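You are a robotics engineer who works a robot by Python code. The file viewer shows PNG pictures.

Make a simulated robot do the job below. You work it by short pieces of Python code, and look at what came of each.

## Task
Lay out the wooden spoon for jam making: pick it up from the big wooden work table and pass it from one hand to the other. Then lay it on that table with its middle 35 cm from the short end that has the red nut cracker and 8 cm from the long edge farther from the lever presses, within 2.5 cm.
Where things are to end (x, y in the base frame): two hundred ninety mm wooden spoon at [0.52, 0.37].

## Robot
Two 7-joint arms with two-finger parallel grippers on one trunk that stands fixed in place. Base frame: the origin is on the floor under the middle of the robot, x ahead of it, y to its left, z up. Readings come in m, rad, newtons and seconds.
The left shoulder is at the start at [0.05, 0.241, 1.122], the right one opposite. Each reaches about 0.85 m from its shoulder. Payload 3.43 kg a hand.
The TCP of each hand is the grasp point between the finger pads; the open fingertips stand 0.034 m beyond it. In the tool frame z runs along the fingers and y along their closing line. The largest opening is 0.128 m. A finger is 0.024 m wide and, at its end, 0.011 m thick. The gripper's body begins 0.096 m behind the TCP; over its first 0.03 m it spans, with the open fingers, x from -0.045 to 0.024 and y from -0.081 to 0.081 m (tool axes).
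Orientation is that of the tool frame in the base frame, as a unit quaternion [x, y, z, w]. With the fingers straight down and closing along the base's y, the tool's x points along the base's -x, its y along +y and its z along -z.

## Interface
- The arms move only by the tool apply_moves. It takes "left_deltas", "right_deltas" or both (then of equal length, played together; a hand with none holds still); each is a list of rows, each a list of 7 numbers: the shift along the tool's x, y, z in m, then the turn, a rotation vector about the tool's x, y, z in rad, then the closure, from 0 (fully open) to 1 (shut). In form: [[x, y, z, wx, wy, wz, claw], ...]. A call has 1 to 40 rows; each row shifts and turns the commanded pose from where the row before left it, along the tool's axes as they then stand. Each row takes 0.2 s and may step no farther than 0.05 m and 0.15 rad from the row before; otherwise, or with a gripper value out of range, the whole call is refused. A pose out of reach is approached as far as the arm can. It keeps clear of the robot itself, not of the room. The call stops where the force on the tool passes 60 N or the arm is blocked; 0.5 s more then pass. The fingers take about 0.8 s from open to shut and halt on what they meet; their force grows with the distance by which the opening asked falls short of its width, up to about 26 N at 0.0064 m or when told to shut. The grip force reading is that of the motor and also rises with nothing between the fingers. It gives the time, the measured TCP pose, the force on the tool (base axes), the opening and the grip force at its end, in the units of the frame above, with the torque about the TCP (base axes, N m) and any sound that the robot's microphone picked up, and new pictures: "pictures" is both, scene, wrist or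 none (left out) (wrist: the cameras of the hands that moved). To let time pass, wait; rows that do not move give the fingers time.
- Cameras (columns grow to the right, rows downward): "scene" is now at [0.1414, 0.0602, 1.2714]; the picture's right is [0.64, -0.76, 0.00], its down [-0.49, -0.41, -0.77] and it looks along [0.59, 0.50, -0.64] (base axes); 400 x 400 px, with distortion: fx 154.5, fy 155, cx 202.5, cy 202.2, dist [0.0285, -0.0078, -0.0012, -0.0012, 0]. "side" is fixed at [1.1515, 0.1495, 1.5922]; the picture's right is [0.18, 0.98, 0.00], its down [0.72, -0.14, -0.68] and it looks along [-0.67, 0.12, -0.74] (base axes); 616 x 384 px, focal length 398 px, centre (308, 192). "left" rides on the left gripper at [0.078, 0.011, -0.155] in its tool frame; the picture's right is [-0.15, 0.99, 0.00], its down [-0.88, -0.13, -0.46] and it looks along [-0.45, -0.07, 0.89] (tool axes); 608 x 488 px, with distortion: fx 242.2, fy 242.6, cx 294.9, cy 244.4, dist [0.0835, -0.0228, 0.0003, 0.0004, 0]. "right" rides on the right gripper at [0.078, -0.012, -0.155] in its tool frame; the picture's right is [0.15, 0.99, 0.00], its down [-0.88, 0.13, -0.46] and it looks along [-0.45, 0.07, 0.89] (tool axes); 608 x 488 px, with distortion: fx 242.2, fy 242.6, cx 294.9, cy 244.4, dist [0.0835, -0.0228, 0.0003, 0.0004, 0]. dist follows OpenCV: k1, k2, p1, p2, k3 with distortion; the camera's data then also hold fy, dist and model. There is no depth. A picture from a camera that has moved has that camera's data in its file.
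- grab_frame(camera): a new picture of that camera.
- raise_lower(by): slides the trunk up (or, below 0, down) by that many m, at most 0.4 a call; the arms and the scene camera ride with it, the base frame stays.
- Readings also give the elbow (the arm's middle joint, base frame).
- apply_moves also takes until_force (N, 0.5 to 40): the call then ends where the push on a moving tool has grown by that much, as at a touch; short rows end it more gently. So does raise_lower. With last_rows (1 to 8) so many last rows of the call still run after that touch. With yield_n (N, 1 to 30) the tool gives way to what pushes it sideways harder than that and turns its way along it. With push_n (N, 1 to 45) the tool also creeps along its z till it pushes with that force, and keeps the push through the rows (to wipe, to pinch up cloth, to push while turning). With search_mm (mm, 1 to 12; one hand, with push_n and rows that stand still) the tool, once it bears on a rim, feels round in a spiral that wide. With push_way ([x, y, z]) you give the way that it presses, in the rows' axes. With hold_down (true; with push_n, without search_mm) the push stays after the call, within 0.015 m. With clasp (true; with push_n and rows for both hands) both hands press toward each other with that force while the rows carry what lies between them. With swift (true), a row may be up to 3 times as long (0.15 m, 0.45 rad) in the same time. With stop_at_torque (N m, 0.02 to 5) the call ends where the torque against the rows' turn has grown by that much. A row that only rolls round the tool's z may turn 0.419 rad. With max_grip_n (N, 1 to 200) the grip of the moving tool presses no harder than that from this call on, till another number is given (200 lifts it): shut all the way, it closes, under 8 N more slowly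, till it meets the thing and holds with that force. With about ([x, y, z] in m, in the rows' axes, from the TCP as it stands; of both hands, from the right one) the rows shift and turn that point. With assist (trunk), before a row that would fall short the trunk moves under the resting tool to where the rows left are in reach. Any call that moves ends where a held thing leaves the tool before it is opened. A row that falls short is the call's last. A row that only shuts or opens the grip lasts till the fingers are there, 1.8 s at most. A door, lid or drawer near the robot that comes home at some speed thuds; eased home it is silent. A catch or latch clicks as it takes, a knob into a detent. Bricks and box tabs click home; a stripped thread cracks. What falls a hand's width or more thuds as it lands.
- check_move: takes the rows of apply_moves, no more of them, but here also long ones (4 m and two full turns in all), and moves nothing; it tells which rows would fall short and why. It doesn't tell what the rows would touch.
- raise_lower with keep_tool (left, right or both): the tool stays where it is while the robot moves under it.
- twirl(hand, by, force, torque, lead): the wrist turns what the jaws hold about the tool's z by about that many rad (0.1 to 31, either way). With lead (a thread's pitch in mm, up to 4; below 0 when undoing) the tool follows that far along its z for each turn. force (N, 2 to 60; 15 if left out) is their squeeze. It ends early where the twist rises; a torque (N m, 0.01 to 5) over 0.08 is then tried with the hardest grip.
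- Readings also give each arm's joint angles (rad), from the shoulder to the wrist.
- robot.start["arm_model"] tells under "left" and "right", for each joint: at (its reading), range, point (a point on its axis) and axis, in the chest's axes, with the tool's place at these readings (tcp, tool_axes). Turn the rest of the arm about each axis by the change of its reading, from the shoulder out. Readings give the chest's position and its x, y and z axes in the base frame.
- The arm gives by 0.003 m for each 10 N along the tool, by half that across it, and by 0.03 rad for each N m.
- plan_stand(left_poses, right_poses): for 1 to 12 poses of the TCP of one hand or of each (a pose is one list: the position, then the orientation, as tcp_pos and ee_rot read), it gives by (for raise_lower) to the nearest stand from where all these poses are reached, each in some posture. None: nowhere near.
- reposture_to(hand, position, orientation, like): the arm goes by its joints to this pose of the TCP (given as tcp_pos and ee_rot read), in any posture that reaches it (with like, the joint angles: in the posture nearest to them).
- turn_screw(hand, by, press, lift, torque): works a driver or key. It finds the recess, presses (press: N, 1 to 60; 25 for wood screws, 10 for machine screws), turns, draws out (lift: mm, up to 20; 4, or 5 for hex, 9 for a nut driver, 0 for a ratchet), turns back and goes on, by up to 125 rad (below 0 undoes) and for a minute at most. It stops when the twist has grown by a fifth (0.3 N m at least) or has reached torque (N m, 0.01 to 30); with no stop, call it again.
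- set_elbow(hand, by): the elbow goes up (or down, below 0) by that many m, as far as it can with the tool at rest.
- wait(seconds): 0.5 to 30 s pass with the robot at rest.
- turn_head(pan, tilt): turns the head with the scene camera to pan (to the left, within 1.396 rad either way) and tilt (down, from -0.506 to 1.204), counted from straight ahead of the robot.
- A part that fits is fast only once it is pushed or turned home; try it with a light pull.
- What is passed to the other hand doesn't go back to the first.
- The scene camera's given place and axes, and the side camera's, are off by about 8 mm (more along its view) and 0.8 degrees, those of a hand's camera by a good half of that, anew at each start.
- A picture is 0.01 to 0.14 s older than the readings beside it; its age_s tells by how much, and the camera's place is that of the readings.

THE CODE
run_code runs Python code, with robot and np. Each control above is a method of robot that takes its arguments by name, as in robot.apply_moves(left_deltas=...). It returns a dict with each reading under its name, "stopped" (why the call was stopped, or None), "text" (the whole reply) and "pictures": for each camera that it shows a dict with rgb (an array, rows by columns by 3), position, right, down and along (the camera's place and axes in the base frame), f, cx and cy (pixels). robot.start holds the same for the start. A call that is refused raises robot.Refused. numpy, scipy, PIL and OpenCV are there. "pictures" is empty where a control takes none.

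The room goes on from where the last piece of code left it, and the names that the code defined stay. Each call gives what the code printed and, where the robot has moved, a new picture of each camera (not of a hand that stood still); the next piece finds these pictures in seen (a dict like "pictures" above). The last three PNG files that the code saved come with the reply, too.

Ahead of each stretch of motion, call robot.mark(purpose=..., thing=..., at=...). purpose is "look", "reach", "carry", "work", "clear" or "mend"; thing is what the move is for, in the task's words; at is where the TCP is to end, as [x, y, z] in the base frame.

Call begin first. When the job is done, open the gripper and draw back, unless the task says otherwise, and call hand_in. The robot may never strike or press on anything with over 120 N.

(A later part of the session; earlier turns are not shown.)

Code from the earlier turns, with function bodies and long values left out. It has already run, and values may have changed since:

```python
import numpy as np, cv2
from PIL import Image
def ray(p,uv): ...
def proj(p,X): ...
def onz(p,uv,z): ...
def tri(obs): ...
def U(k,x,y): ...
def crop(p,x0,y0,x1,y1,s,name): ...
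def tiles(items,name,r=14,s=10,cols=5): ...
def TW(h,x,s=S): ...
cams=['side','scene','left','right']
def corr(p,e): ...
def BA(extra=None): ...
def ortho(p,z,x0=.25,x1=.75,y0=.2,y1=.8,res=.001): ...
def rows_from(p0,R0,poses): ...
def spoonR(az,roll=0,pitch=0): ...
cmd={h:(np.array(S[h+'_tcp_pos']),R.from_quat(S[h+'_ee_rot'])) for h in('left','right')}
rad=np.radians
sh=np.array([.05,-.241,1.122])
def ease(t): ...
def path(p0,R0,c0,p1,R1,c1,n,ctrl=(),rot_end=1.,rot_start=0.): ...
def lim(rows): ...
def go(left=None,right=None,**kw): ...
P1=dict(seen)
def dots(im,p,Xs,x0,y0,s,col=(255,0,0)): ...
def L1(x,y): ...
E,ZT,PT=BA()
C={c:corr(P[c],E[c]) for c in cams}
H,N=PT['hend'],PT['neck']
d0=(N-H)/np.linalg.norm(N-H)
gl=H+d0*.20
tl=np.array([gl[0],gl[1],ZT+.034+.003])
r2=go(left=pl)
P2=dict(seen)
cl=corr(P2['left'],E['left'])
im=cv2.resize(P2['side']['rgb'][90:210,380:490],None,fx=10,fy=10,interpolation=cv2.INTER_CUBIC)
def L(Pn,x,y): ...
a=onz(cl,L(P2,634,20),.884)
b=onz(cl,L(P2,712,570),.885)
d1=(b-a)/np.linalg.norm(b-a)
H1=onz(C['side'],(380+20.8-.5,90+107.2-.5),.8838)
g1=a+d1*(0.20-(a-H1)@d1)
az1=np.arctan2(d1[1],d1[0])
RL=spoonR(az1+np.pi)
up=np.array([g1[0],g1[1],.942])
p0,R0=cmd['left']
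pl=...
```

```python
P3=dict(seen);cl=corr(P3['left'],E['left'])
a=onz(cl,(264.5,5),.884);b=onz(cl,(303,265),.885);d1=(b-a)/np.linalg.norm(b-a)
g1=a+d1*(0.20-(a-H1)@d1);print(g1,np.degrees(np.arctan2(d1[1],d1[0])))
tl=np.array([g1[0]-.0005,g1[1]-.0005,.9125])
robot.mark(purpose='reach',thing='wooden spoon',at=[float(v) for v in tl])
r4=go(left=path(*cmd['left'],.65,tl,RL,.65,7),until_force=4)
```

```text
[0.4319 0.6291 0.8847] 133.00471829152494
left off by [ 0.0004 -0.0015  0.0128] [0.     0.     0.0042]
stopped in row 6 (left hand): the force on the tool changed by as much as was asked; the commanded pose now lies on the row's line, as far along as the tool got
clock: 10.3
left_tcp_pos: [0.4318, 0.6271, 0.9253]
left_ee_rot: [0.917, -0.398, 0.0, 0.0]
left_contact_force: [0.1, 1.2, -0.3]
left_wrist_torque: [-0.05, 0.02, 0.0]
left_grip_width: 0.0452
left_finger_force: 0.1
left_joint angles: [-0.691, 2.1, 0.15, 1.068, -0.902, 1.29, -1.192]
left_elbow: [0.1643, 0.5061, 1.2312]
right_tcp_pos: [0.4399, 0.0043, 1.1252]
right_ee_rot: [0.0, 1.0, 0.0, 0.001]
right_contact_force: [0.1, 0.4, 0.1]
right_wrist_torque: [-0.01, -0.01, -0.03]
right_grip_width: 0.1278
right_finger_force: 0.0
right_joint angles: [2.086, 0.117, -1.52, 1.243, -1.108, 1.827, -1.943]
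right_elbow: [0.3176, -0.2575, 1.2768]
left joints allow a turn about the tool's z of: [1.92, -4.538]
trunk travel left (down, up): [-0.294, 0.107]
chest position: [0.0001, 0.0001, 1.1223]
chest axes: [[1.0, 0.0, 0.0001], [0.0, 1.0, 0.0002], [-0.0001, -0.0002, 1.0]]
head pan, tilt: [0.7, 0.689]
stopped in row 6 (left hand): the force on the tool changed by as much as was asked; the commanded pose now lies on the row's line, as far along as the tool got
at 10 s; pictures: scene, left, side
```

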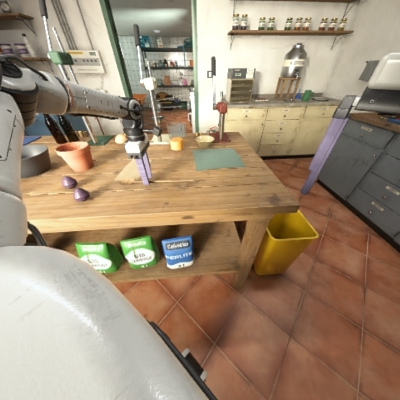

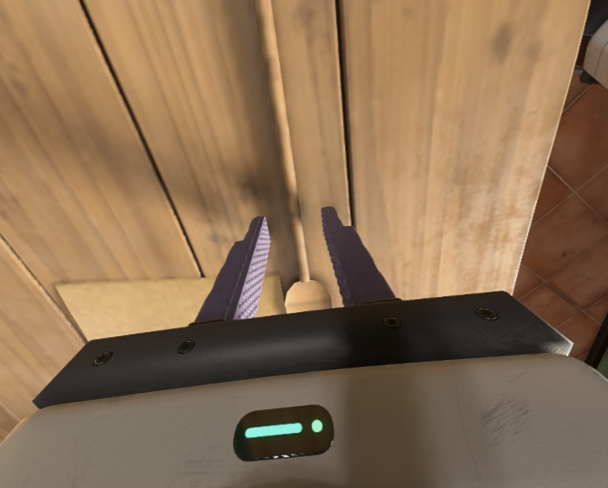

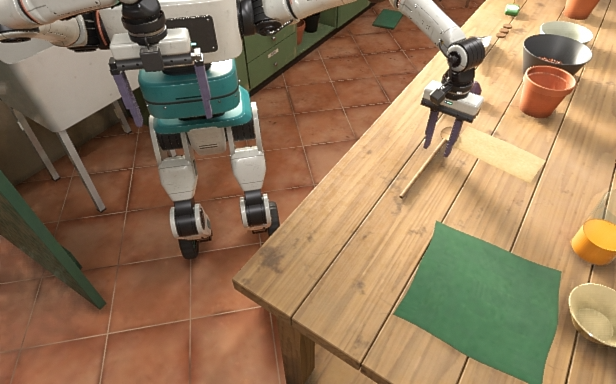

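```python
P4=dict(seen);cl=corr(P4['left'],E['left'])
crop(P4['left'],180,130,420,330,6,'a.png')
def cr(p,x0,y0,x1,y1,s): return cv2.resize(p['rgb'][y0:y1,x0:x1],None,fx=s,fy=s,interpolation=cv2.INTER_CUBIC)
Image.fromarray(np.hstack([cr(p['side'],390,105,475,205,9) for p in(P3,P4)])).save('b.png')
Image.fromarray(np.vstack([cr(p['scene'],100,150,220,205,11) for p in(P3,P4)])).save('c.png')
# table height by photo-consistency of the left camera's views
def gray(o): 
    g=cv2.cvtColor(o,cv2.COLOR_RGB2GRAY).astype(np.float32);return cv2.GaussianBlur(g,(0,0),1)-cv2.GaussianBlur(g,(0,0),6)
for z in np.arange(.868,.9,.003):
    s=[]
    for box in((.36,.46,.42,.54),(.5,.62,.6,.74)):
        A,B=[gray(ortho(corr(p['left'],E['left']),z,*box)) for p in(P1,P4)]
        s.append(np.corrcoef(A.ravel(),B.ravel())[0,1])
    print(round(z,3),np.round(s,3))
```

```text
0.868 [0.158 0.937]
0.871 [0.162 0.953]
0.874 [0.163 0.959]
0.877 [0.16  0.956]
0.88 [0.155 0.944]
0.883 [0.158 0.921]
0.886 [0.149 0.891]
0.889 [0.133 0.85 ]
0.892 [0.115 0.801]
0.895 [0.088 0.742]
0.898 [0.044 0.619]
at 10 s; pictures: a.png, b.png, c.png
```

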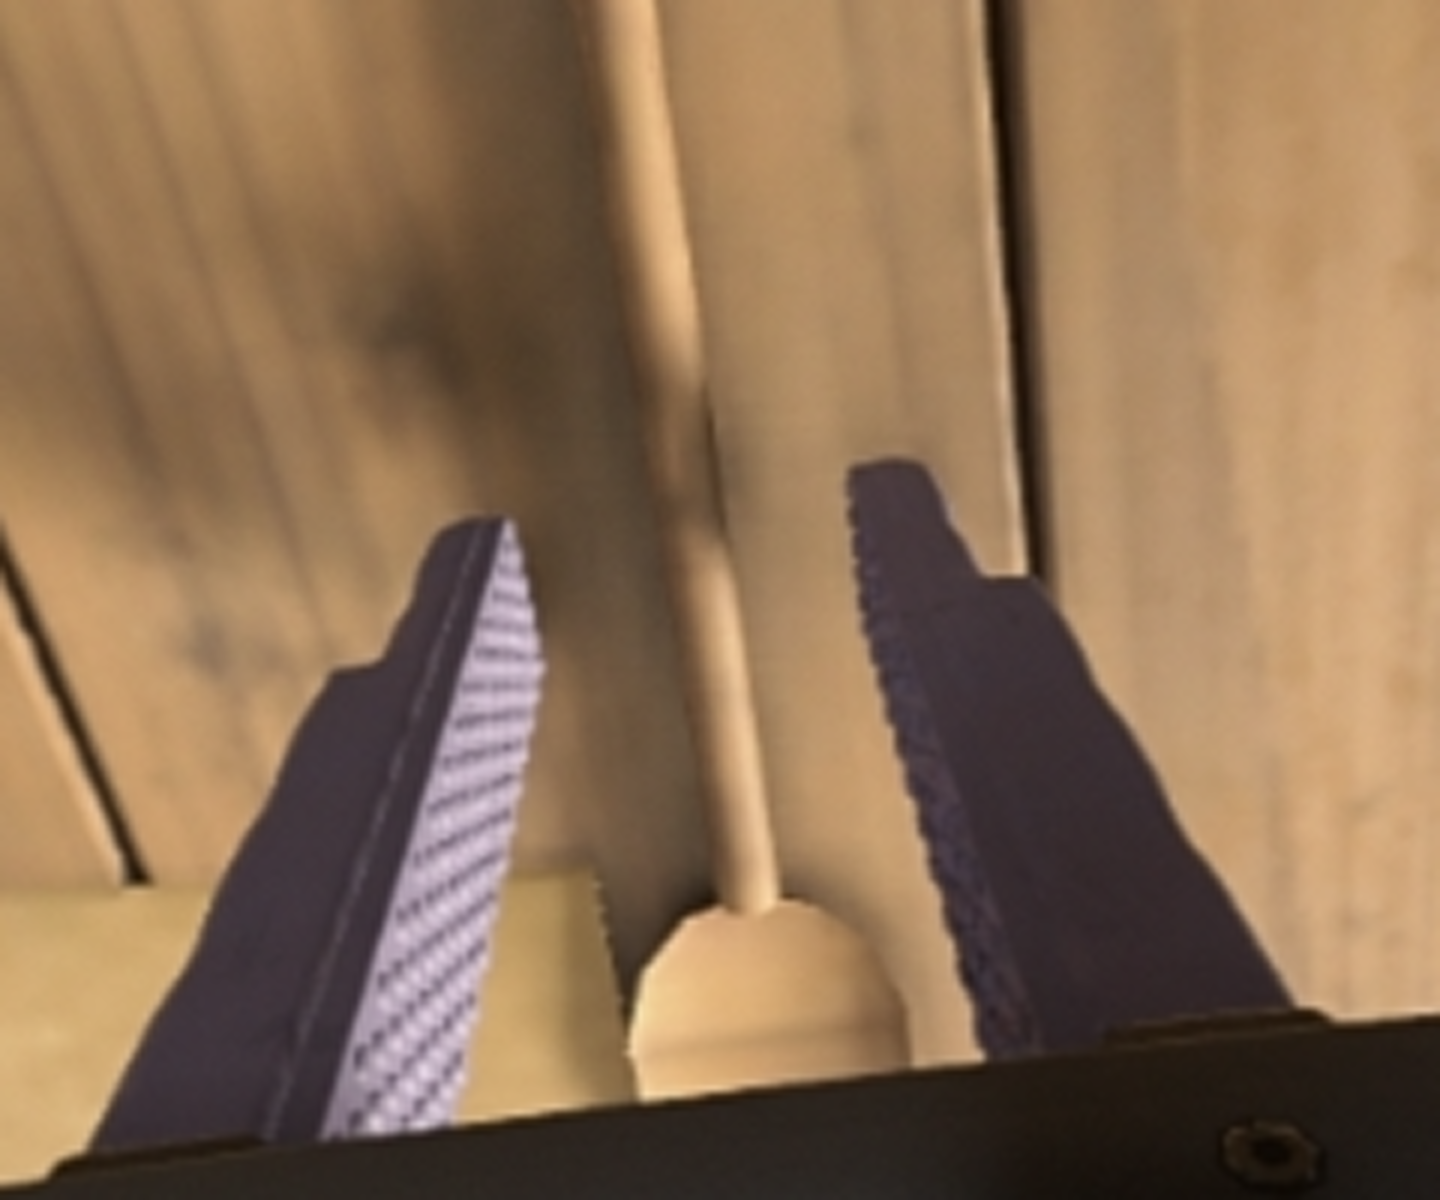

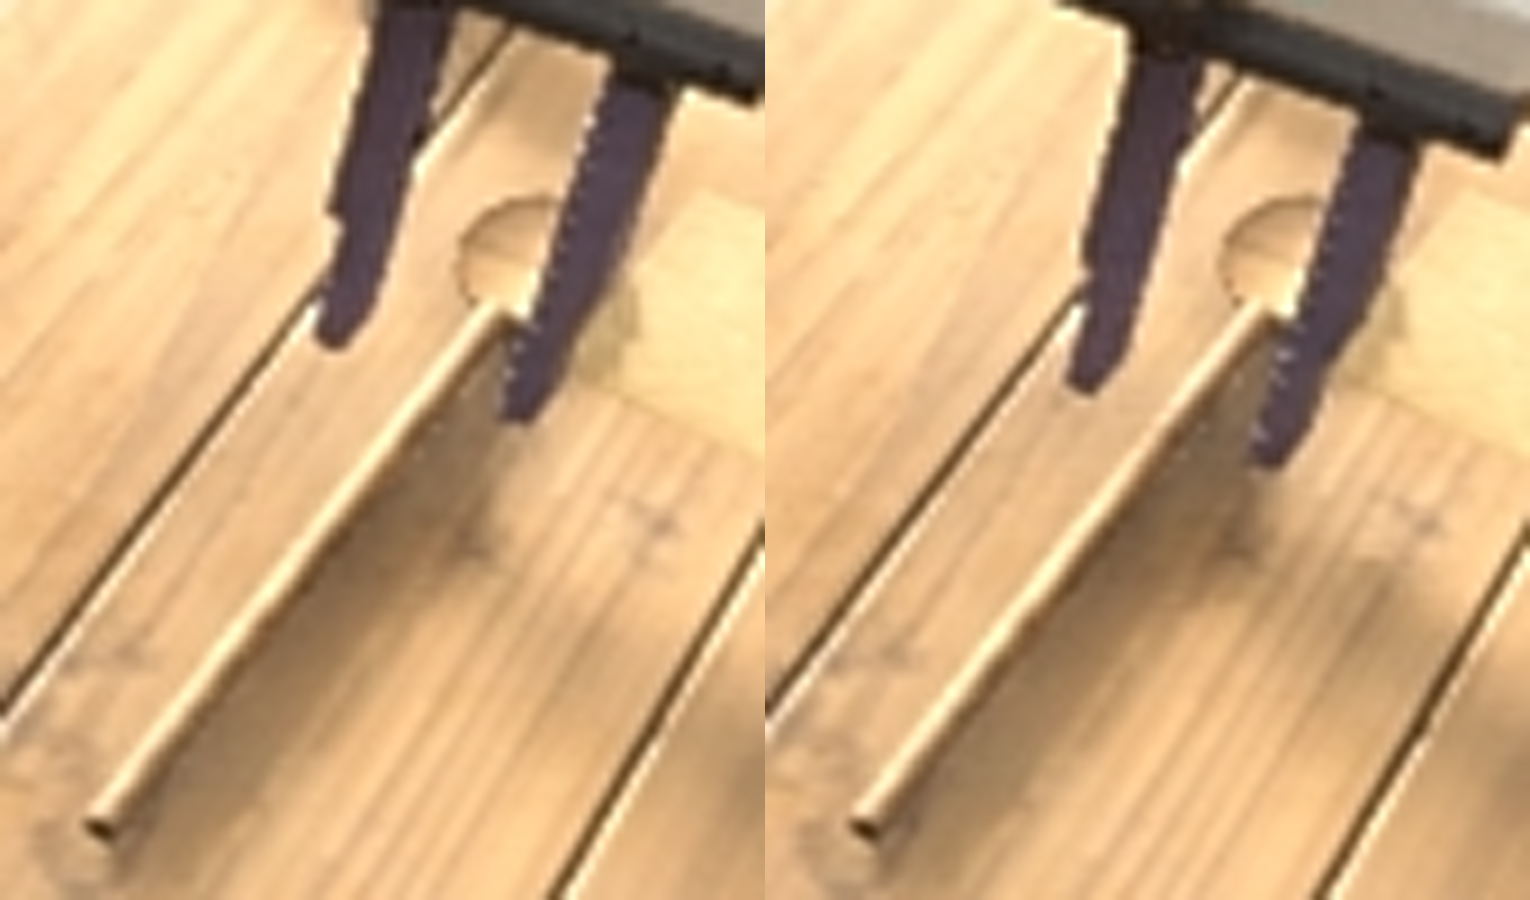

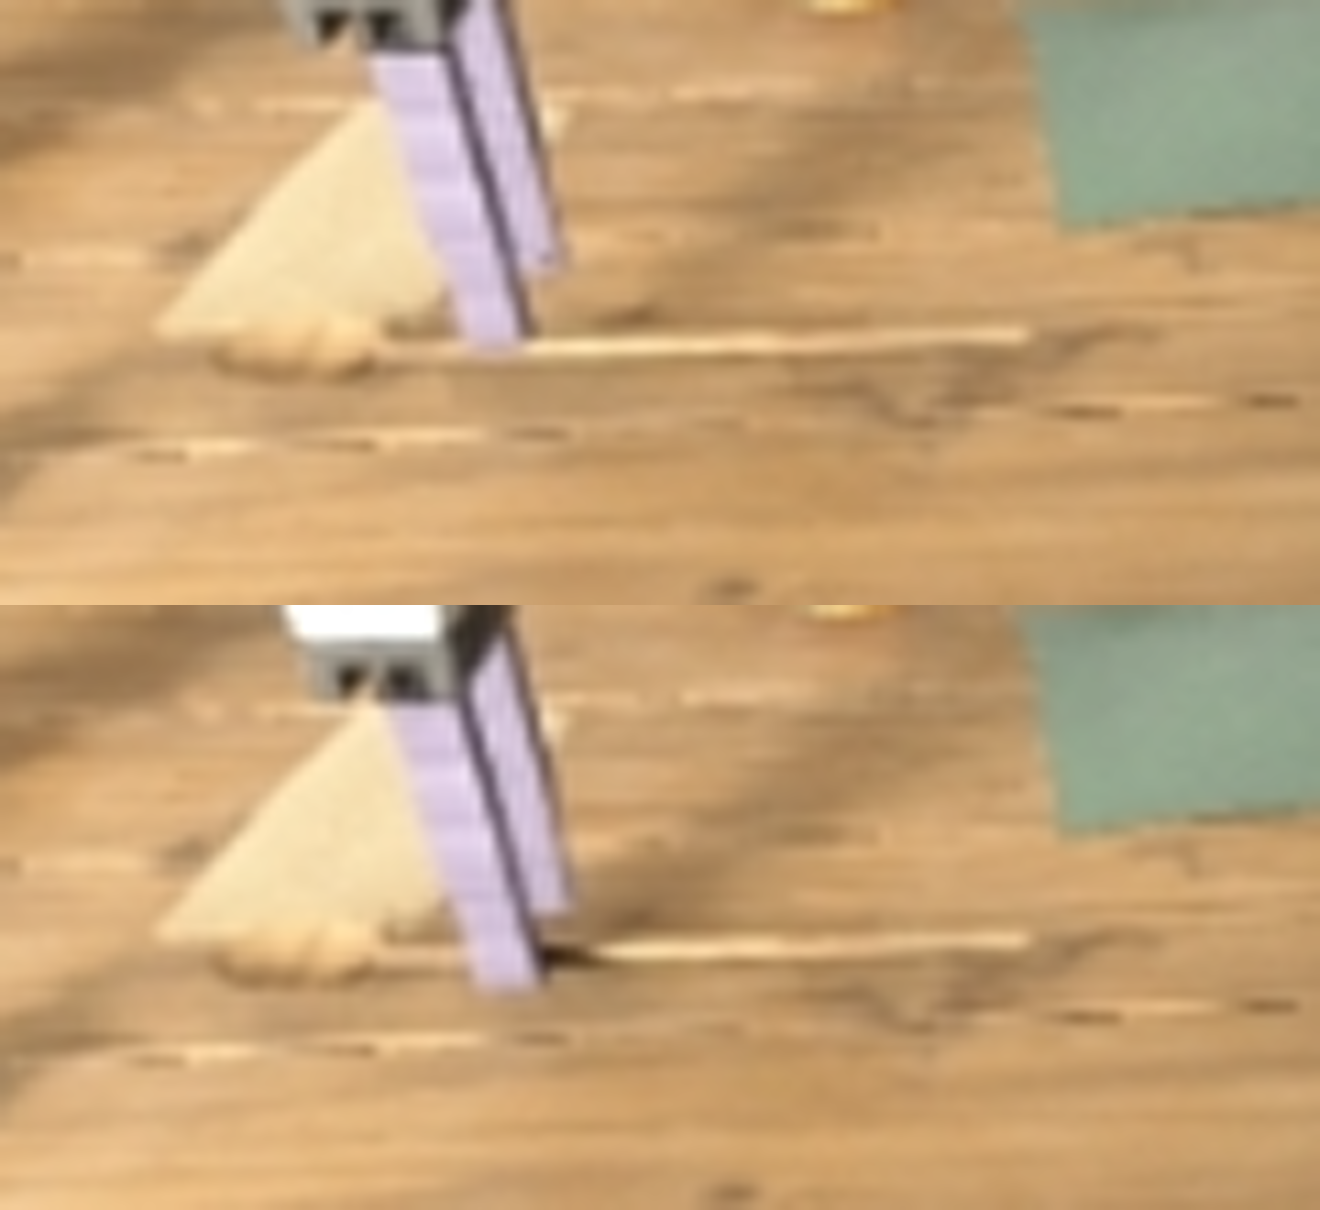

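```python
g1=a+d1*(0.165-(a-H1)@d1)
tl=np.array([g1[0]-.0005,g1[1]-.0005,.9125])
robot.mark(purpose='mend',thing='wooden spoon',at=[float(v) for v in tl])
cmd['left']=(np.array([.4314,.6286,.9253]),RL)
p0=cmd['left'][0];p1=np.array([tl[0],tl[1],.929])
r5=go(left=path(p0,RL,.65,p1,RL,.35,5,ctrl=[p0+[0,0,.008],p1+[0,0,.005]]))
r6=go(left=path(p1,RL,.35,tl,RL,.35,6),until_force=5)
```

```text
left off by [ 0.0007 -0.0005 -0.0009] [ 0.0008  0.0018 -0.0021]
None
clock: 11.6
left_tcp_pos: [0.4559, 0.6025, 0.9281]
left_ee_rot: [0.916, -0.401, -0.001, 0.0]
left_contact_force: [-0.3, -0.2, 0.8]
left_wrist_torque: [-0.05, 0.02, -0.01]
left_grip_width: 0.0832
left_finger_force: 0.1
left_joint angles: [-0.749, 2.166, 0.195, 1.073, -0.864, 1.279, -1.145]
left_elbow: [0.1823, 0.496, 1.2377]
right_tcp_pos: [0.4399, 0.0046, 1.1252]
right_ee_rot: [0.0, 1.0, 0.0, 0.001]
right_contact_force: [0.3, 0.3, 0.1]
right_wrist_torque: [-0.03, 0.0, 0.0]
right_grip_width: 0.1278
right_finger_force: 0.1
right_joint angles: [2.087, 0.117, -1.52, 1.243, -1.11, 1.827, -1.943]
right_elbow: [0.3176, -0.2575, 1.2768]
left joints allow a turn about the tool's z of: [1.92, -4.538]
trunk travel left (down, up): [-0.294, 0.107]
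chest position: [0.0002, 0.0003, 1.1223]
chest axes: [[1.0, 0.0, 0.0], [0.0, 1.0, -0.0001], [0.0, 0.0001, 1.0]]
head pan, tilt: [0.7, 0.689]
left off by [0.0002 0.0017 0.0015] [ 0.      0.     -0.0021]
None
clock: 13.1
left_tcp_pos: [0.4554, 0.6047, 0.914]
left_ee_rot: [0.916, -0.401, 0.0, 0.0]
left_contact_force: [-0.9, 1.0, 4.0]
left_wrist_torque: [-0.1, 0.06, 0.01]
left_grip_width: 0.083
left_finger_force: 0.0
left_joint angles: [-0.785, 2.157, 0.202, 1.072, -0.86, 1.25, -1.15]
left_elbow: [0.188, 0.4948, 1.2328]
right_tcp_pos: [0.4396, 0.0043, 1.1254]
right_ee_rot: [0.0, 1.0, 0.0, 0.001]
right_contact_force: [0.7, -0.4, -0.2]
right_wrist_torque: [0.01, 0.0, -0.03]
right_grip_width: 0.1278
right_finger_force: 0.0
right_joint angles: [2.086, 0.117, -1.52, 1.243, -1.11, 1.827, -1.943]
right_elbow: [0.3176, -0.2575, 1.2768]
left joints allow a turn about the tool's z of: [1.92, -4.538]
trunk travel left (down, up): [-0.294, 0.107]
chest position: [-0.0001, -0.0001, 1.1224]
chest axes: [[1.0, 0.0, 0.0004], [0.0, 1.0, 0.0003], [-0.0004, -0.0003, 1.0]]
head pan, tilt: [0.7, 0.689]
at 13 s; pictures: scene, left, side
```

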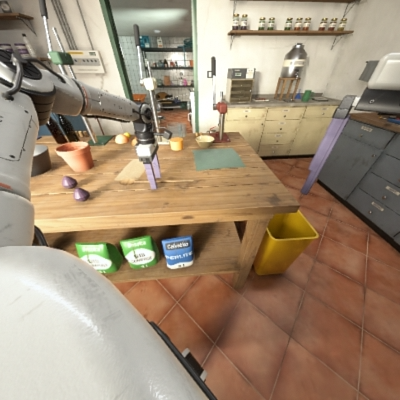

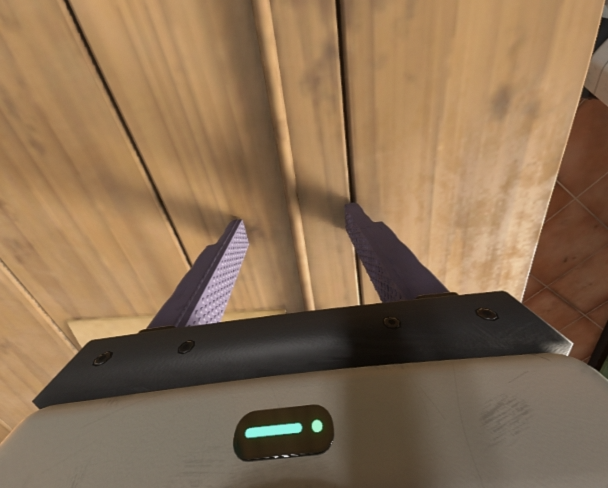

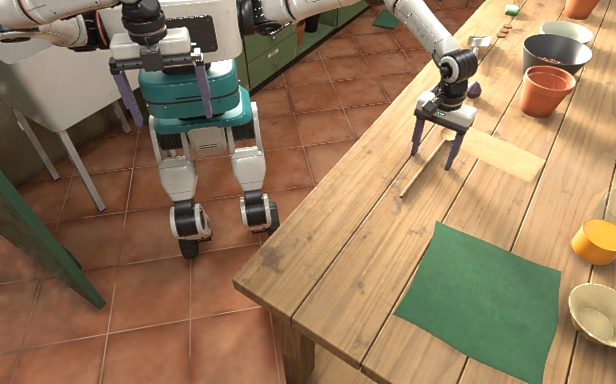

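```python
P6=dict(seen);ZT=.880
tl=tl+[0,0,.003]
robot.mark(purpose='reach',thing='wooden spoon',at=[float(v) for v in tl])
r7=go(left=[(tl,RL,.35),(tl,RL,1)])
```

```text
left off by [ 0.0008 -0.0002 -0.0013] [ 0.      0.     -0.0021]
None
clock: 14.4
left_tcp_pos: [0.456, 0.6028, 0.9142]
left_ee_rot: [0.916, -0.401, 0.0, 0.0]
left_contact_force: [0.2, -0.7, -0.3]
left_wrist_torque: [-0.01, 0.02, -0.02]
left_grip_width: 0.0458
left_finger_force: 25.3
left_joint angles: [-0.778, 2.157, 0.199, 1.075, -0.862, 1.251, -1.148]
left_elbow: [0.1897, 0.4989, 1.2311]
right_tcp_pos: [0.4399, 0.0045, 1.1252]
right_ee_rot: [0.0, 1.0, 0.0, 0.001]
right_contact_force: [0.2, -0.2, -0.3]
right_wrist_torque: [-0.03, -0.01, -0.02]
right_grip_width: 0.1278
right_finger_force: 0.0
right_joint angles: [2.087, 0.117, -1.52, 1.243, -1.11, 1.827, -1.943]
right_elbow: [0.3176, -0.2575, 1.2768]
left joints allow a turn about the tool's z of: [1.92, -4.538]
trunk travel left (down, up): [-0.294, 0.107]
chest position: [0.0002, 0.0002, 1.1223]
chest axes: [[1.0, 0.0, 0.0], [0.0, 1.0, 0.0], [0.0, 0.0, 1.0]]
head pan, tilt: [0.7, 0.689]
at 14 s; pictures: scene, left, side
```

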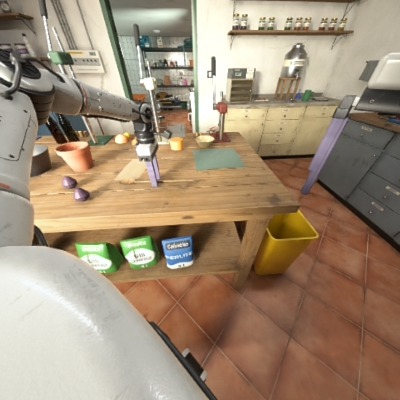

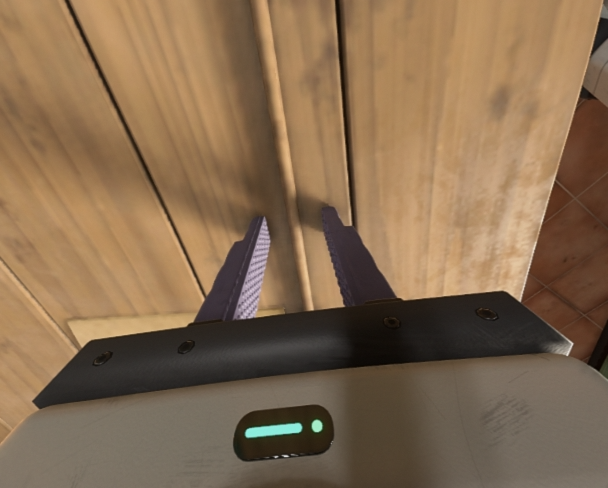

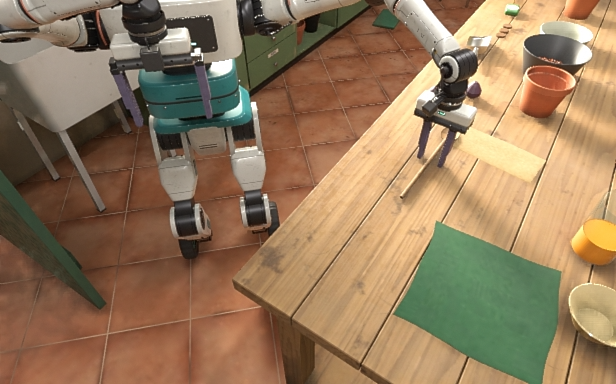

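```python
P7=dict(seen)
def rpose(mid,az,roll,pitch,off=.118,below=.0055):
    # mid: centre of the spoon; the fingertip's lower corner lies 'below' under the spoon's axis
    Rs=spoonR(rad(az),rad(roll));Rr=spoonR(rad(az),rad(roll),rad(pitch))
    corner=np.array(mid)+Rs.apply([-off,0,below])
    return corner-Rr.apply([-.012,0,.034]),Rr
for az,roll,pitch in [(105,14,45),(105,16,45),(105,14,50),(103,12,45),(103,10,50),(101,8,48),(100,8,45),(97,0,50)]:
  for ex in ([0,0,0],[.006,.006,0]):
    mid=np.array([.52,.37,ZT+.0055+.0235*np.sin(rad(roll))])+ex
    t,Rr=rpose(mid,az,roll,pitch);w=t-Rr.apply([0,0,.236])
    th_,Rh_=rpose(mid+[-.02,0,.10],az,roll,pitch)
    r=robot.check_move(right_deltas=rows_from(*cmd['right'],[(th_-Rh_.apply([0,0,.06]),Rh_,.3),(th_,Rh_,.3),(t,Rr,.6),(t-Rr.apply([0,0,.05])+[0,0,.06],Rr,.3)]))
    print(az,roll,pitch,ex,t,round(np.linalg.norm(w-sh),3),r['text'][:200])
```

```text
105 14 45 [0, 0, 0] [0.5483 0.2393 0.9174] 0.591 every row is in reach
105 14 45 [0.006, 0.006, 0] [0.5543 0.2453 0.9174] 0.599 every row is in reach
105 16 45 [0, 0, 0] [0.5474 0.2391 0.918 ] 0.585 every row is in reach
105 16 45 [0.006, 0.006, 0] [0.5534 0.2451 0.918 ] 0.593 every row is in reach
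105 14 50 [0, 0, 0] [0.5493 0.2367 0.916 ] 0.592 every row is in reach
105 14 50 [0.006, 0.006, 0] [0.5553 0.2427 0.916 ] 0.6 every row is in reach
103 12 45 [0, 0, 0] [0.5446 0.2386 0.9168] 0.588 every row is in reach
103 12 45 [0.006, 0.006, 0] [0.5506 0.2446 0.9168] 0.596 every row is in reach
103 10 50 [0, 0, 0] [0.5463 0.2362 0.9147] 0.593 every row is in reach
103 10 50 [0.006, 0.006, 0] [0.5523 0.2422 0.9147] 0.601 every row is in reach
101 8 48 [0, 0, 0] [0.5422 0.2366 0.9147] 0.589 every row is in reach
101 8 48 [0.006, 0.006, 0] [0.5482 0.2426 0.9147] 0.598 every row is in reach
100 8 45 [0, 0, 0] [0.5395 0.2378 0.9155] 0.586 every row is in reach
100 8 45 [0.006, 0.006, 0] [0.5455 0.2438 0.9155] 0.595 every row is in reach
97 0 50 [0, 0, 0] [0.5366 0.2347 0.911 ] 0.592 every row is in reach
97 0 50 [0.006, 0.006, 0] [0.5426 0.2407 0.911 ] 0.6 every row is in reach
at 14 s; pictures: scene, side
```

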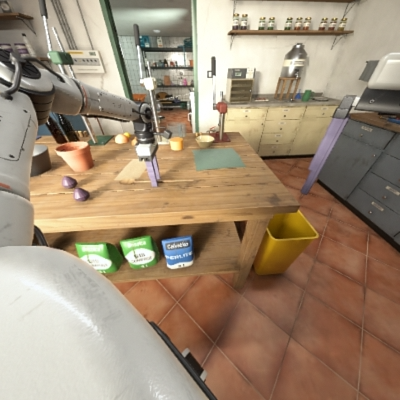

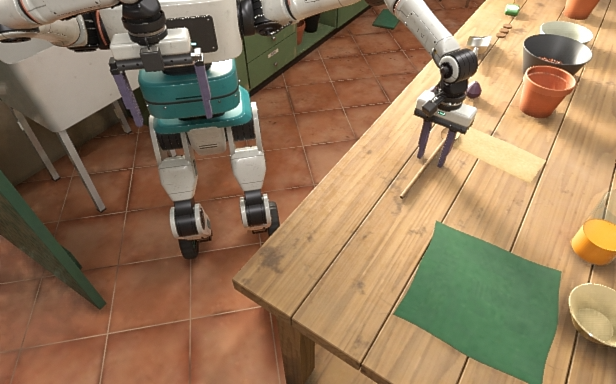

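```python
AZH=95;dh=np.array([np.cos(rad(AZH)),np.sin(rad(AZH)),0])
midh=np.array([.505,.37,ZT+.125]);RLh=spoonR(rad(AZH)+np.pi)
th=midh+dh*.007+[0,0,.029]
tr,Rr=rpose(midh,AZH,0,45,below=.0065);prer=tr-Rr.apply([0,0,.06])
p0=cmd['left'][0]
pl=path(p0,RL,1,th,RLh,1,20,ctrl=[p0+[0,0,.07],p0+[0,0,.14],th+[0,.08,0]],rot_start=.25)
pr=path(*cmd['right'],0,prer,Rr,.33,20)
A,B=rows_from(*cmd['left'],pl),rows_from(*cmd['right'],pr)
ck=robot.check_move(left_deltas=A,right_deltas=B)['text'];print(lim(A),lim(B),ck)
if ck.startswith('every row') and lim(B)[2]<.15:
    robot.mark(purpose='carry',thing='wooden spoon',at=[float(v) for v in th])
    r8=go(left=pl,right=pr)
```

```text
(20, np.float64(0.026134990360641597), np.float64(0.06593570179980356)) (20, np.float64(0.01586654366267828), np.float64(0.12286544494197367)) every row is in reach
left off by [ 0.0008 -0.0008  0.0003] [-0.0012 -0.0043  0.0047]
right off by [-0.0004  0.0007  0.0004] [ 0.002  -0.0016  0.0054]
None
clock: 19.0
left_tcp_pos: [0.5052, 0.3762, 1.0343]
left_ee_rot: [0.739, -0.674, 0.002, -0.001]
left_contact_force: [-0.2, -0.3, -0.8]
left_wrist_torque: [0.0, -0.03, -0.02]
left_grip_width: 0.0458
left_finger_force: 25.5
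left_joint angles: [-0.688, 2.391, 0.593, 1.382, -0.925, 1.445, -1.197]
left_elbow: [0.2069, 0.4455, 1.2928]
right_tcp_pos: [0.5199, 0.1954, 1.0739]
right_ee_rot: [0.622, 0.683, 0.259, -0.283]
right_contact_force: [0.3, -0.3, 0.1]
right_wrist_torque: [0.04, -0.01, 0.02]
right_grip_width: 0.087
right_finger_force: 0.1
right_joint angles: [1.791, -0.054, -1.536, 0.895, -0.885, 1.129, -0.78]
right_elbow: [0.3538, -0.2057, 1.1907]
left joints allow a turn about the tool's z of: [1.92, -4.363]
right joints allow a turn about the tool's z of: [4.189, -2.269]
trunk travel left (down, up): [-0.294, 0.107]
chest position: [-0.0007, -0.0006, 1.1238]
chest axes: [[1.0, 0.0, 0.0001], [0.0, 1.0, 0.0], [-0.0001, 0.0, 1.0]]
head pan, tilt: [0.7, 0.689]
at 19 s; pictures: scene, right, left, side
```

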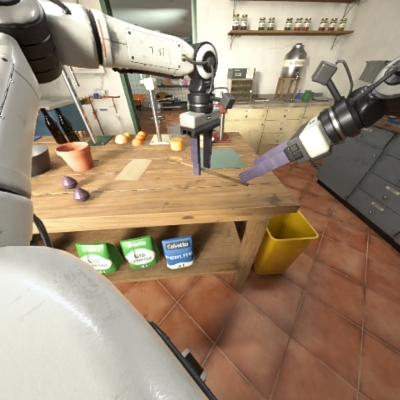

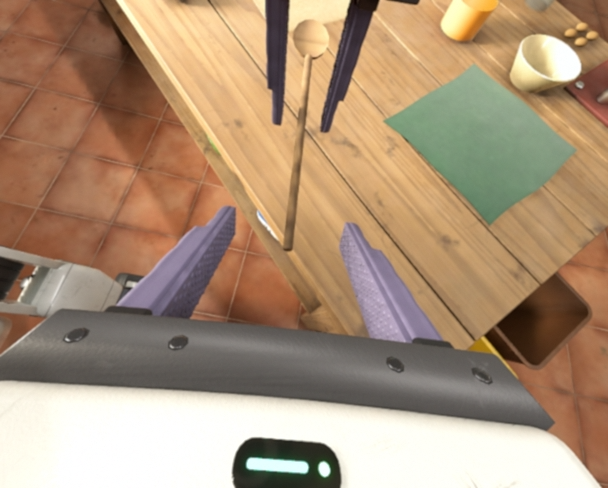

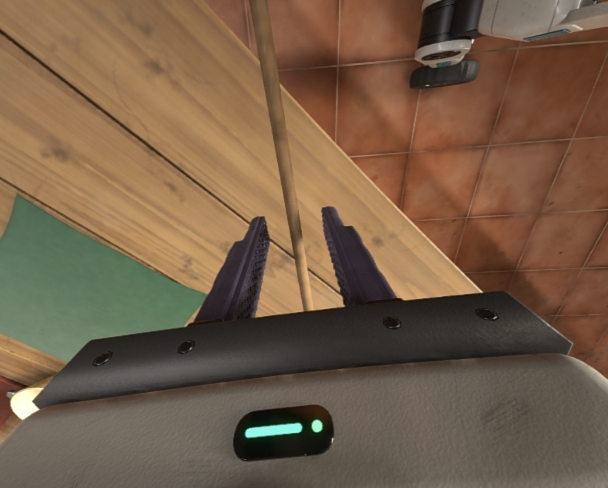

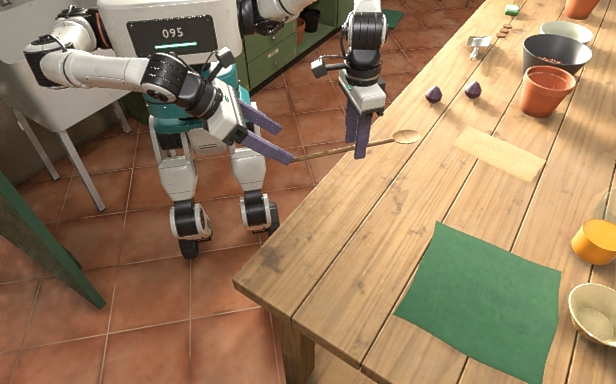

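```python
P8=dict(seen);Cc={c:corr(P8[c],E[c]) for c in cams}
pts=[TW('left',[.165-s,0,.029],r8) for s in (0,.04,.1,.165,.257,.29,.318)]+[TW('left',[.012,sg*.0284,.034],r8) for sg in(1,-1)]+[TW('right',[sx*.012,sg*.0435,.034],r8) for sg in(1,-1) for sx in(1,-1)]
for c,box,s,f in(('right',(200,0,400,280),5,'a.png'),('side',(260,110,430,180),9,'b.png'),('scene',(155,140,275,200),12,'c.png')):
    im=cr(P8[c],*box,s);dots(im,Cc[c],pts,box[0],box[1],s);Image.fromarray(im).save(f)
```

```text
at 19 s; pictures: a.png, b.png, c.png
```

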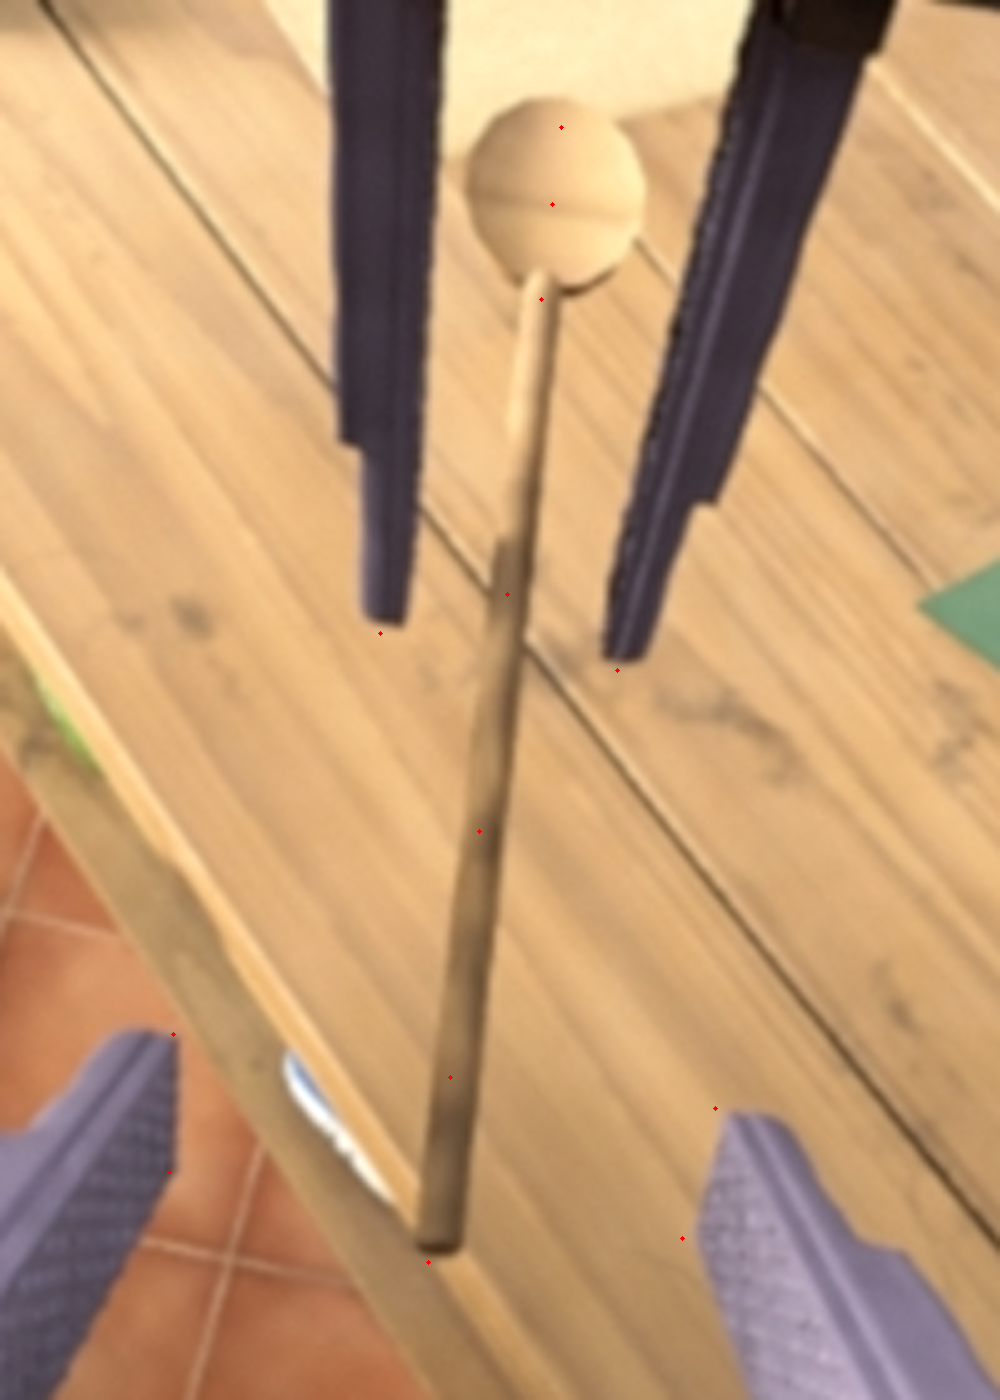

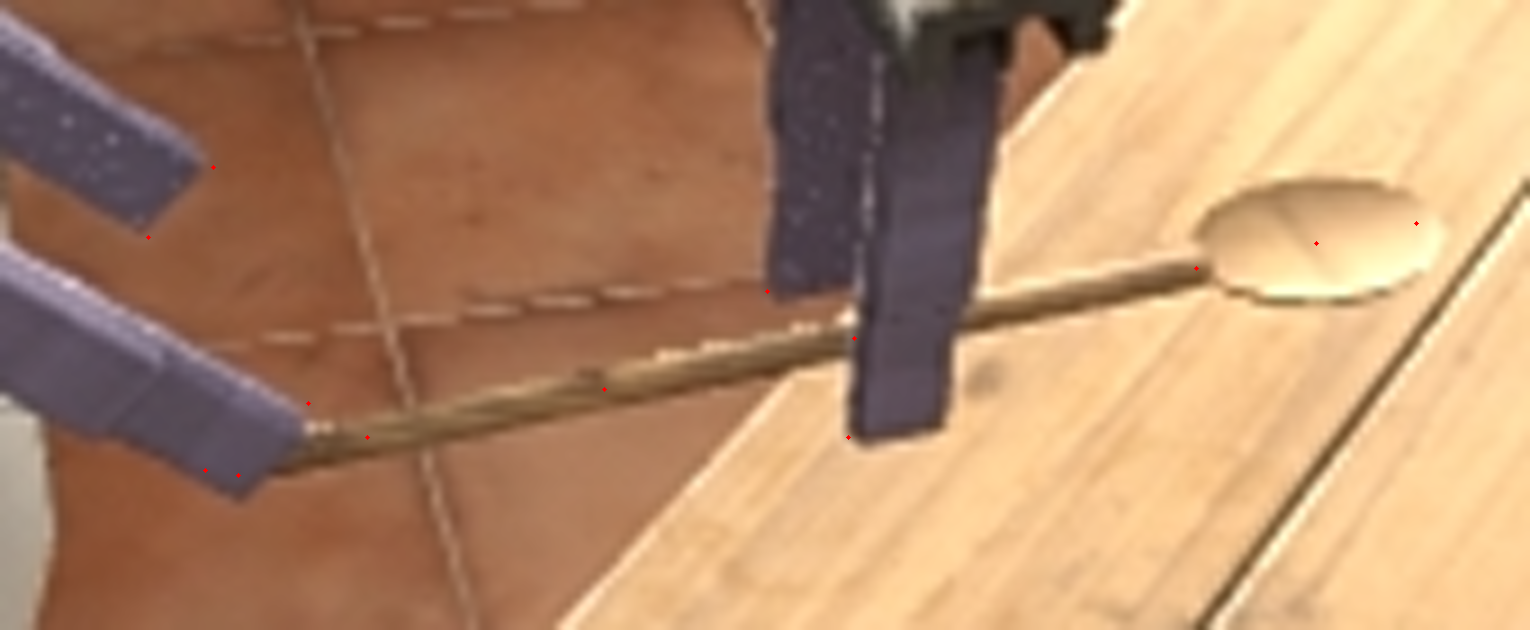

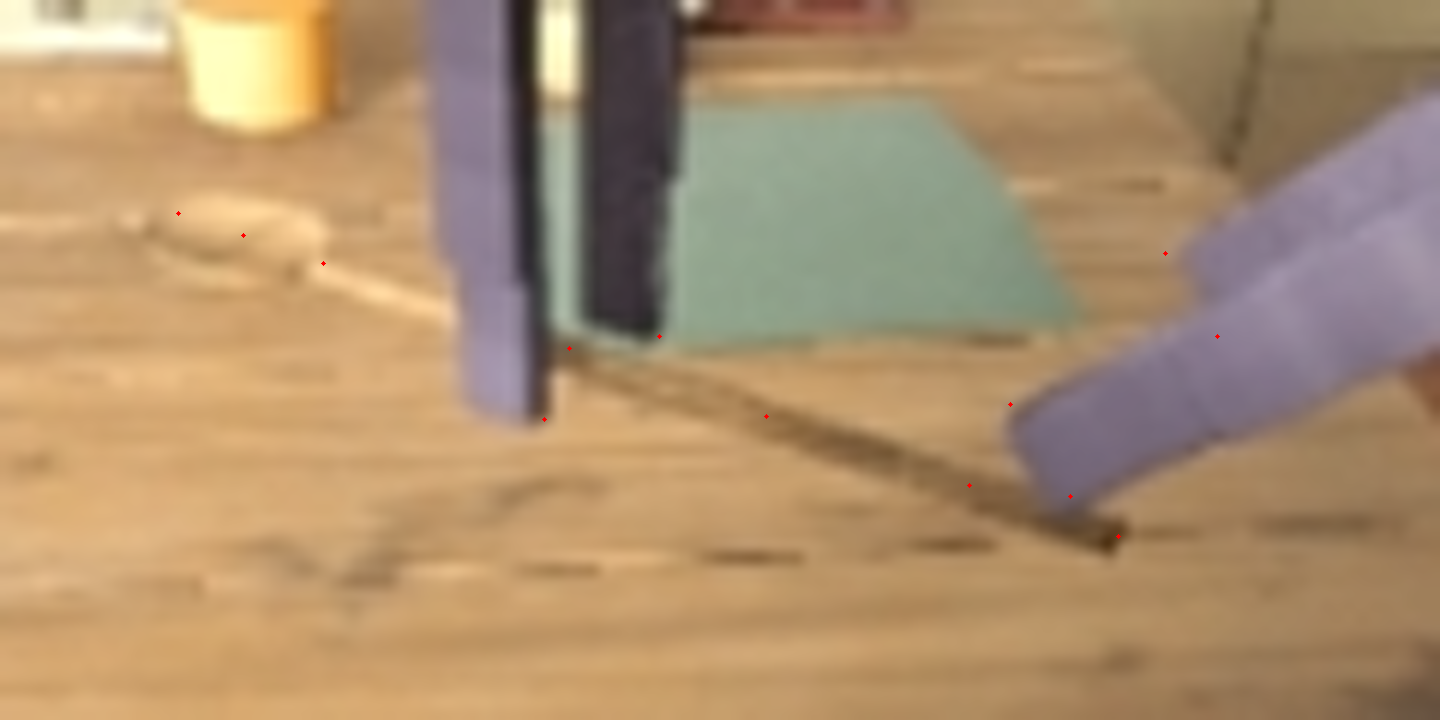

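```python
corner=TW('left',[.165-.042,0,.029+.0075],r8)
tr=corner-Rr.apply([-.012,0,.034]);print(tr)
robot.mark(purpose='reach',thing='wooden spoon',at=[float(v) for v in tr])
r9=go(right=path(*cmd['right'],.33,tr,Rr,.42,7))
if np.linalg.norm(r9['right_contact_force'])<2.5 and r9['left_grip_width']>.044:
    r10=go(right=[(tr,Rr,1)])
```

```text
[0.518  0.2382 1.0305]
right off by [ 0.0005 -0.0008 -0.0004] [ 0.0001 -0.0003 -0.0017]
None
clock: 20.7
left_tcp_pos: [0.5055, 0.3762, 1.0348]
left_ee_rot: [0.736, -0.677, 0.002, -0.002]
left_contact_force: [0.0, -0.3, 0.3]
left_wrist_torque: [0.03, -0.01, -0.03]
left_grip_width: 0.0458
left_finger_force: 25.3
left_joint angles: [-0.688, 2.391, 0.595, 1.381, -0.925, 1.447, -1.208]
left_elbow: [0.2069, 0.4455, 1.2928]
right_tcp_pos: [0.5185, 0.2374, 1.0301]
right_ee_rot: [0.625, 0.681, 0.259, -0.282]
right_contact_force: [-0.3, 0.7, 0.2]
right_wrist_torque: [0.04, 0.01, -0.01]
right_grip_width: 0.0741
right_finger_force: 0.1
right_joint angles: [1.719, -0.187, -1.562, 0.777, -0.916, 1.07, -0.805]
right_elbow: [0.3479, -0.1627, 1.1659]
right joints allow a turn about the tool's z of: [4.014, -2.269]
trunk travel left (down, up): [-0.294, 0.107]
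chest position: [-0.0006, -0.0007, 1.1238]
chest axes: [[1.0, 0.0, 0.0], [0.0, 1.0, 0.0001], [0.0, -0.0001, 1.0]]
head pan, tilt: [0.7, 0.689]
right off by [-0.0009  0.0007  0.0006] [-0.004   0.0035  0.    ]
None
clock: 21.9
left_tcp_pos: [0.5044, 0.3773, 1.0342]
left_ee_rot: [0.737, -0.676, 0.002, -0.001]
left_contact_force: [0.5, -0.6, 0.4]
left_mean force: [0.32, 0.38, -0.24]
left_wrist_torque: [-0.03, 0.0, 0.06]
left_grip_width: 0.0458
left_finger_force: 25.4
left_joint angles: [-0.686, 2.391, 0.595, 1.381, -0.923, 1.447, -1.206]
left_elbow: [0.2129, 0.4423, 1.292]
right_tcp_pos: [0.5171, 0.2389, 1.0311]
right_ee_rot: [0.625, 0.681, 0.256, -0.282]
right_contact_force: [-0.7, -0.7, -0.3]
right_mean force: [-0.19, -0.4, -0.28]
right_wrist_torque: [-0.03, 0.03, -0.01]
right_grip_width: 0.0459
right_finger_force: 26.4
right_joint angles: [1.719, -0.188, -1.562, 0.777, -0.916, 1.073, -0.803]
right_elbow: [0.3467, -0.1638, 1.167]
right joints allow a turn about the tool's z of: [4.014, -2.269]
trunk travel left (down, up): [-0.294, 0.107]
chest position: [-0.0006, -0.0006, 1.1238]
chest axes: [[1.0, 0.0, 0.0], [0.0, 1.0, 0.0], [0.0, 0.0, 1.0]]
head pan, tilt: [0.7, 0.689]
at 22 s; pictures: scene, right, side
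```

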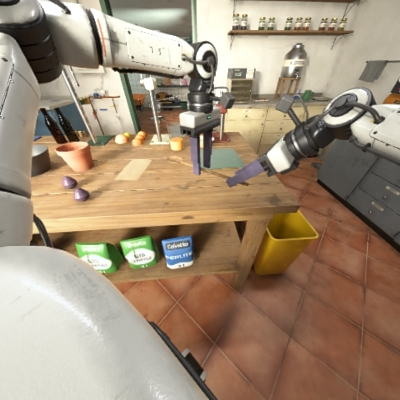

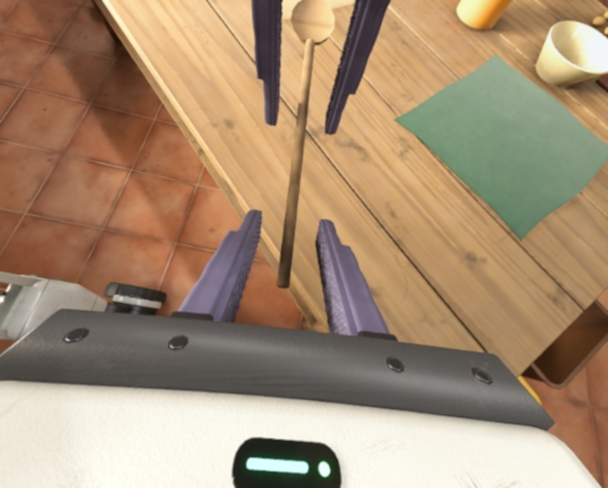

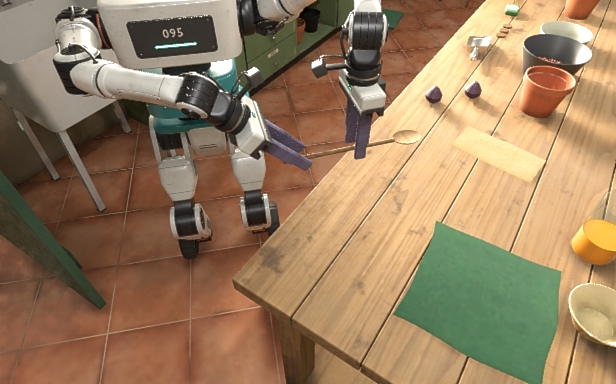

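```python
P10=dict(seen)
away=np.array([.40,.46,1.13])
pl=[(th,RLh,.3)]+path(th,RLh,.3,away,RLh,.3,9,ctrl=[th+[0,0,.05],th+[0,0,.09]])
ck=robot.check_move(left_deltas=rows_from(*cmd['left'],pl))['text'];print(ck)
if ck.startswith('every row'):
    robot.mark(purpose='clear',thing='wooden spoon',at=[float(v) for v in away])
    r11=go(left=pl)
```

```text
every row is in reach
left off by [ 0.0005  0.0011 -0.0007] [-0.0054 -0.0059 -0.0038]
None
clock: 24.8
left_tcp_pos: [0.4005, 0.4611, 1.1293]
left_ee_rot: [0.736, -0.677, 0.004, 0.0]
left_contact_force: [-0.1, -0.2, -0.7]
left_wrist_torque: [0.0, 0.0, -0.03]
left_grip_width: 0.0893
left_finger_force: 0.0
left_joint angles: [-0.248, 2.14, 0.497, 1.475, -1.025, 1.789, -1.302]
left_elbow: [0.1086, 0.4981, 1.2884]
right_tcp_pos: [0.5173, 0.239, 1.0311]
right_ee_rot: [0.626, 0.681, 0.257, -0.281]
right_contact_force: [0.3, 0.1, -0.4]
right_wrist_torque: [-0.08, -0.05, 0.01]
right_grip_width: 0.0459
right_finger_force: 26.2
right_joint angles: [1.723, -0.19, -1.562, 0.771, -0.916, 1.077, -0.803]
right_elbow: [0.3452, -0.1648, 1.1671]
left joints allow a turn about the tool's z of: [1.745, -4.538]
trunk travel left (down, up): [-0.294, 0.107]
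chest position: [-0.0003, -0.0006, 1.1222]
chest axes: [[1.0, 0.0, -0.0001], [0.0, 1.0, -0.0001], [0.0001, 0.0001, 1.0]]
head pan, tilt: [0.7, 0.689]
at 25 s; pictures: scene, left, side
```

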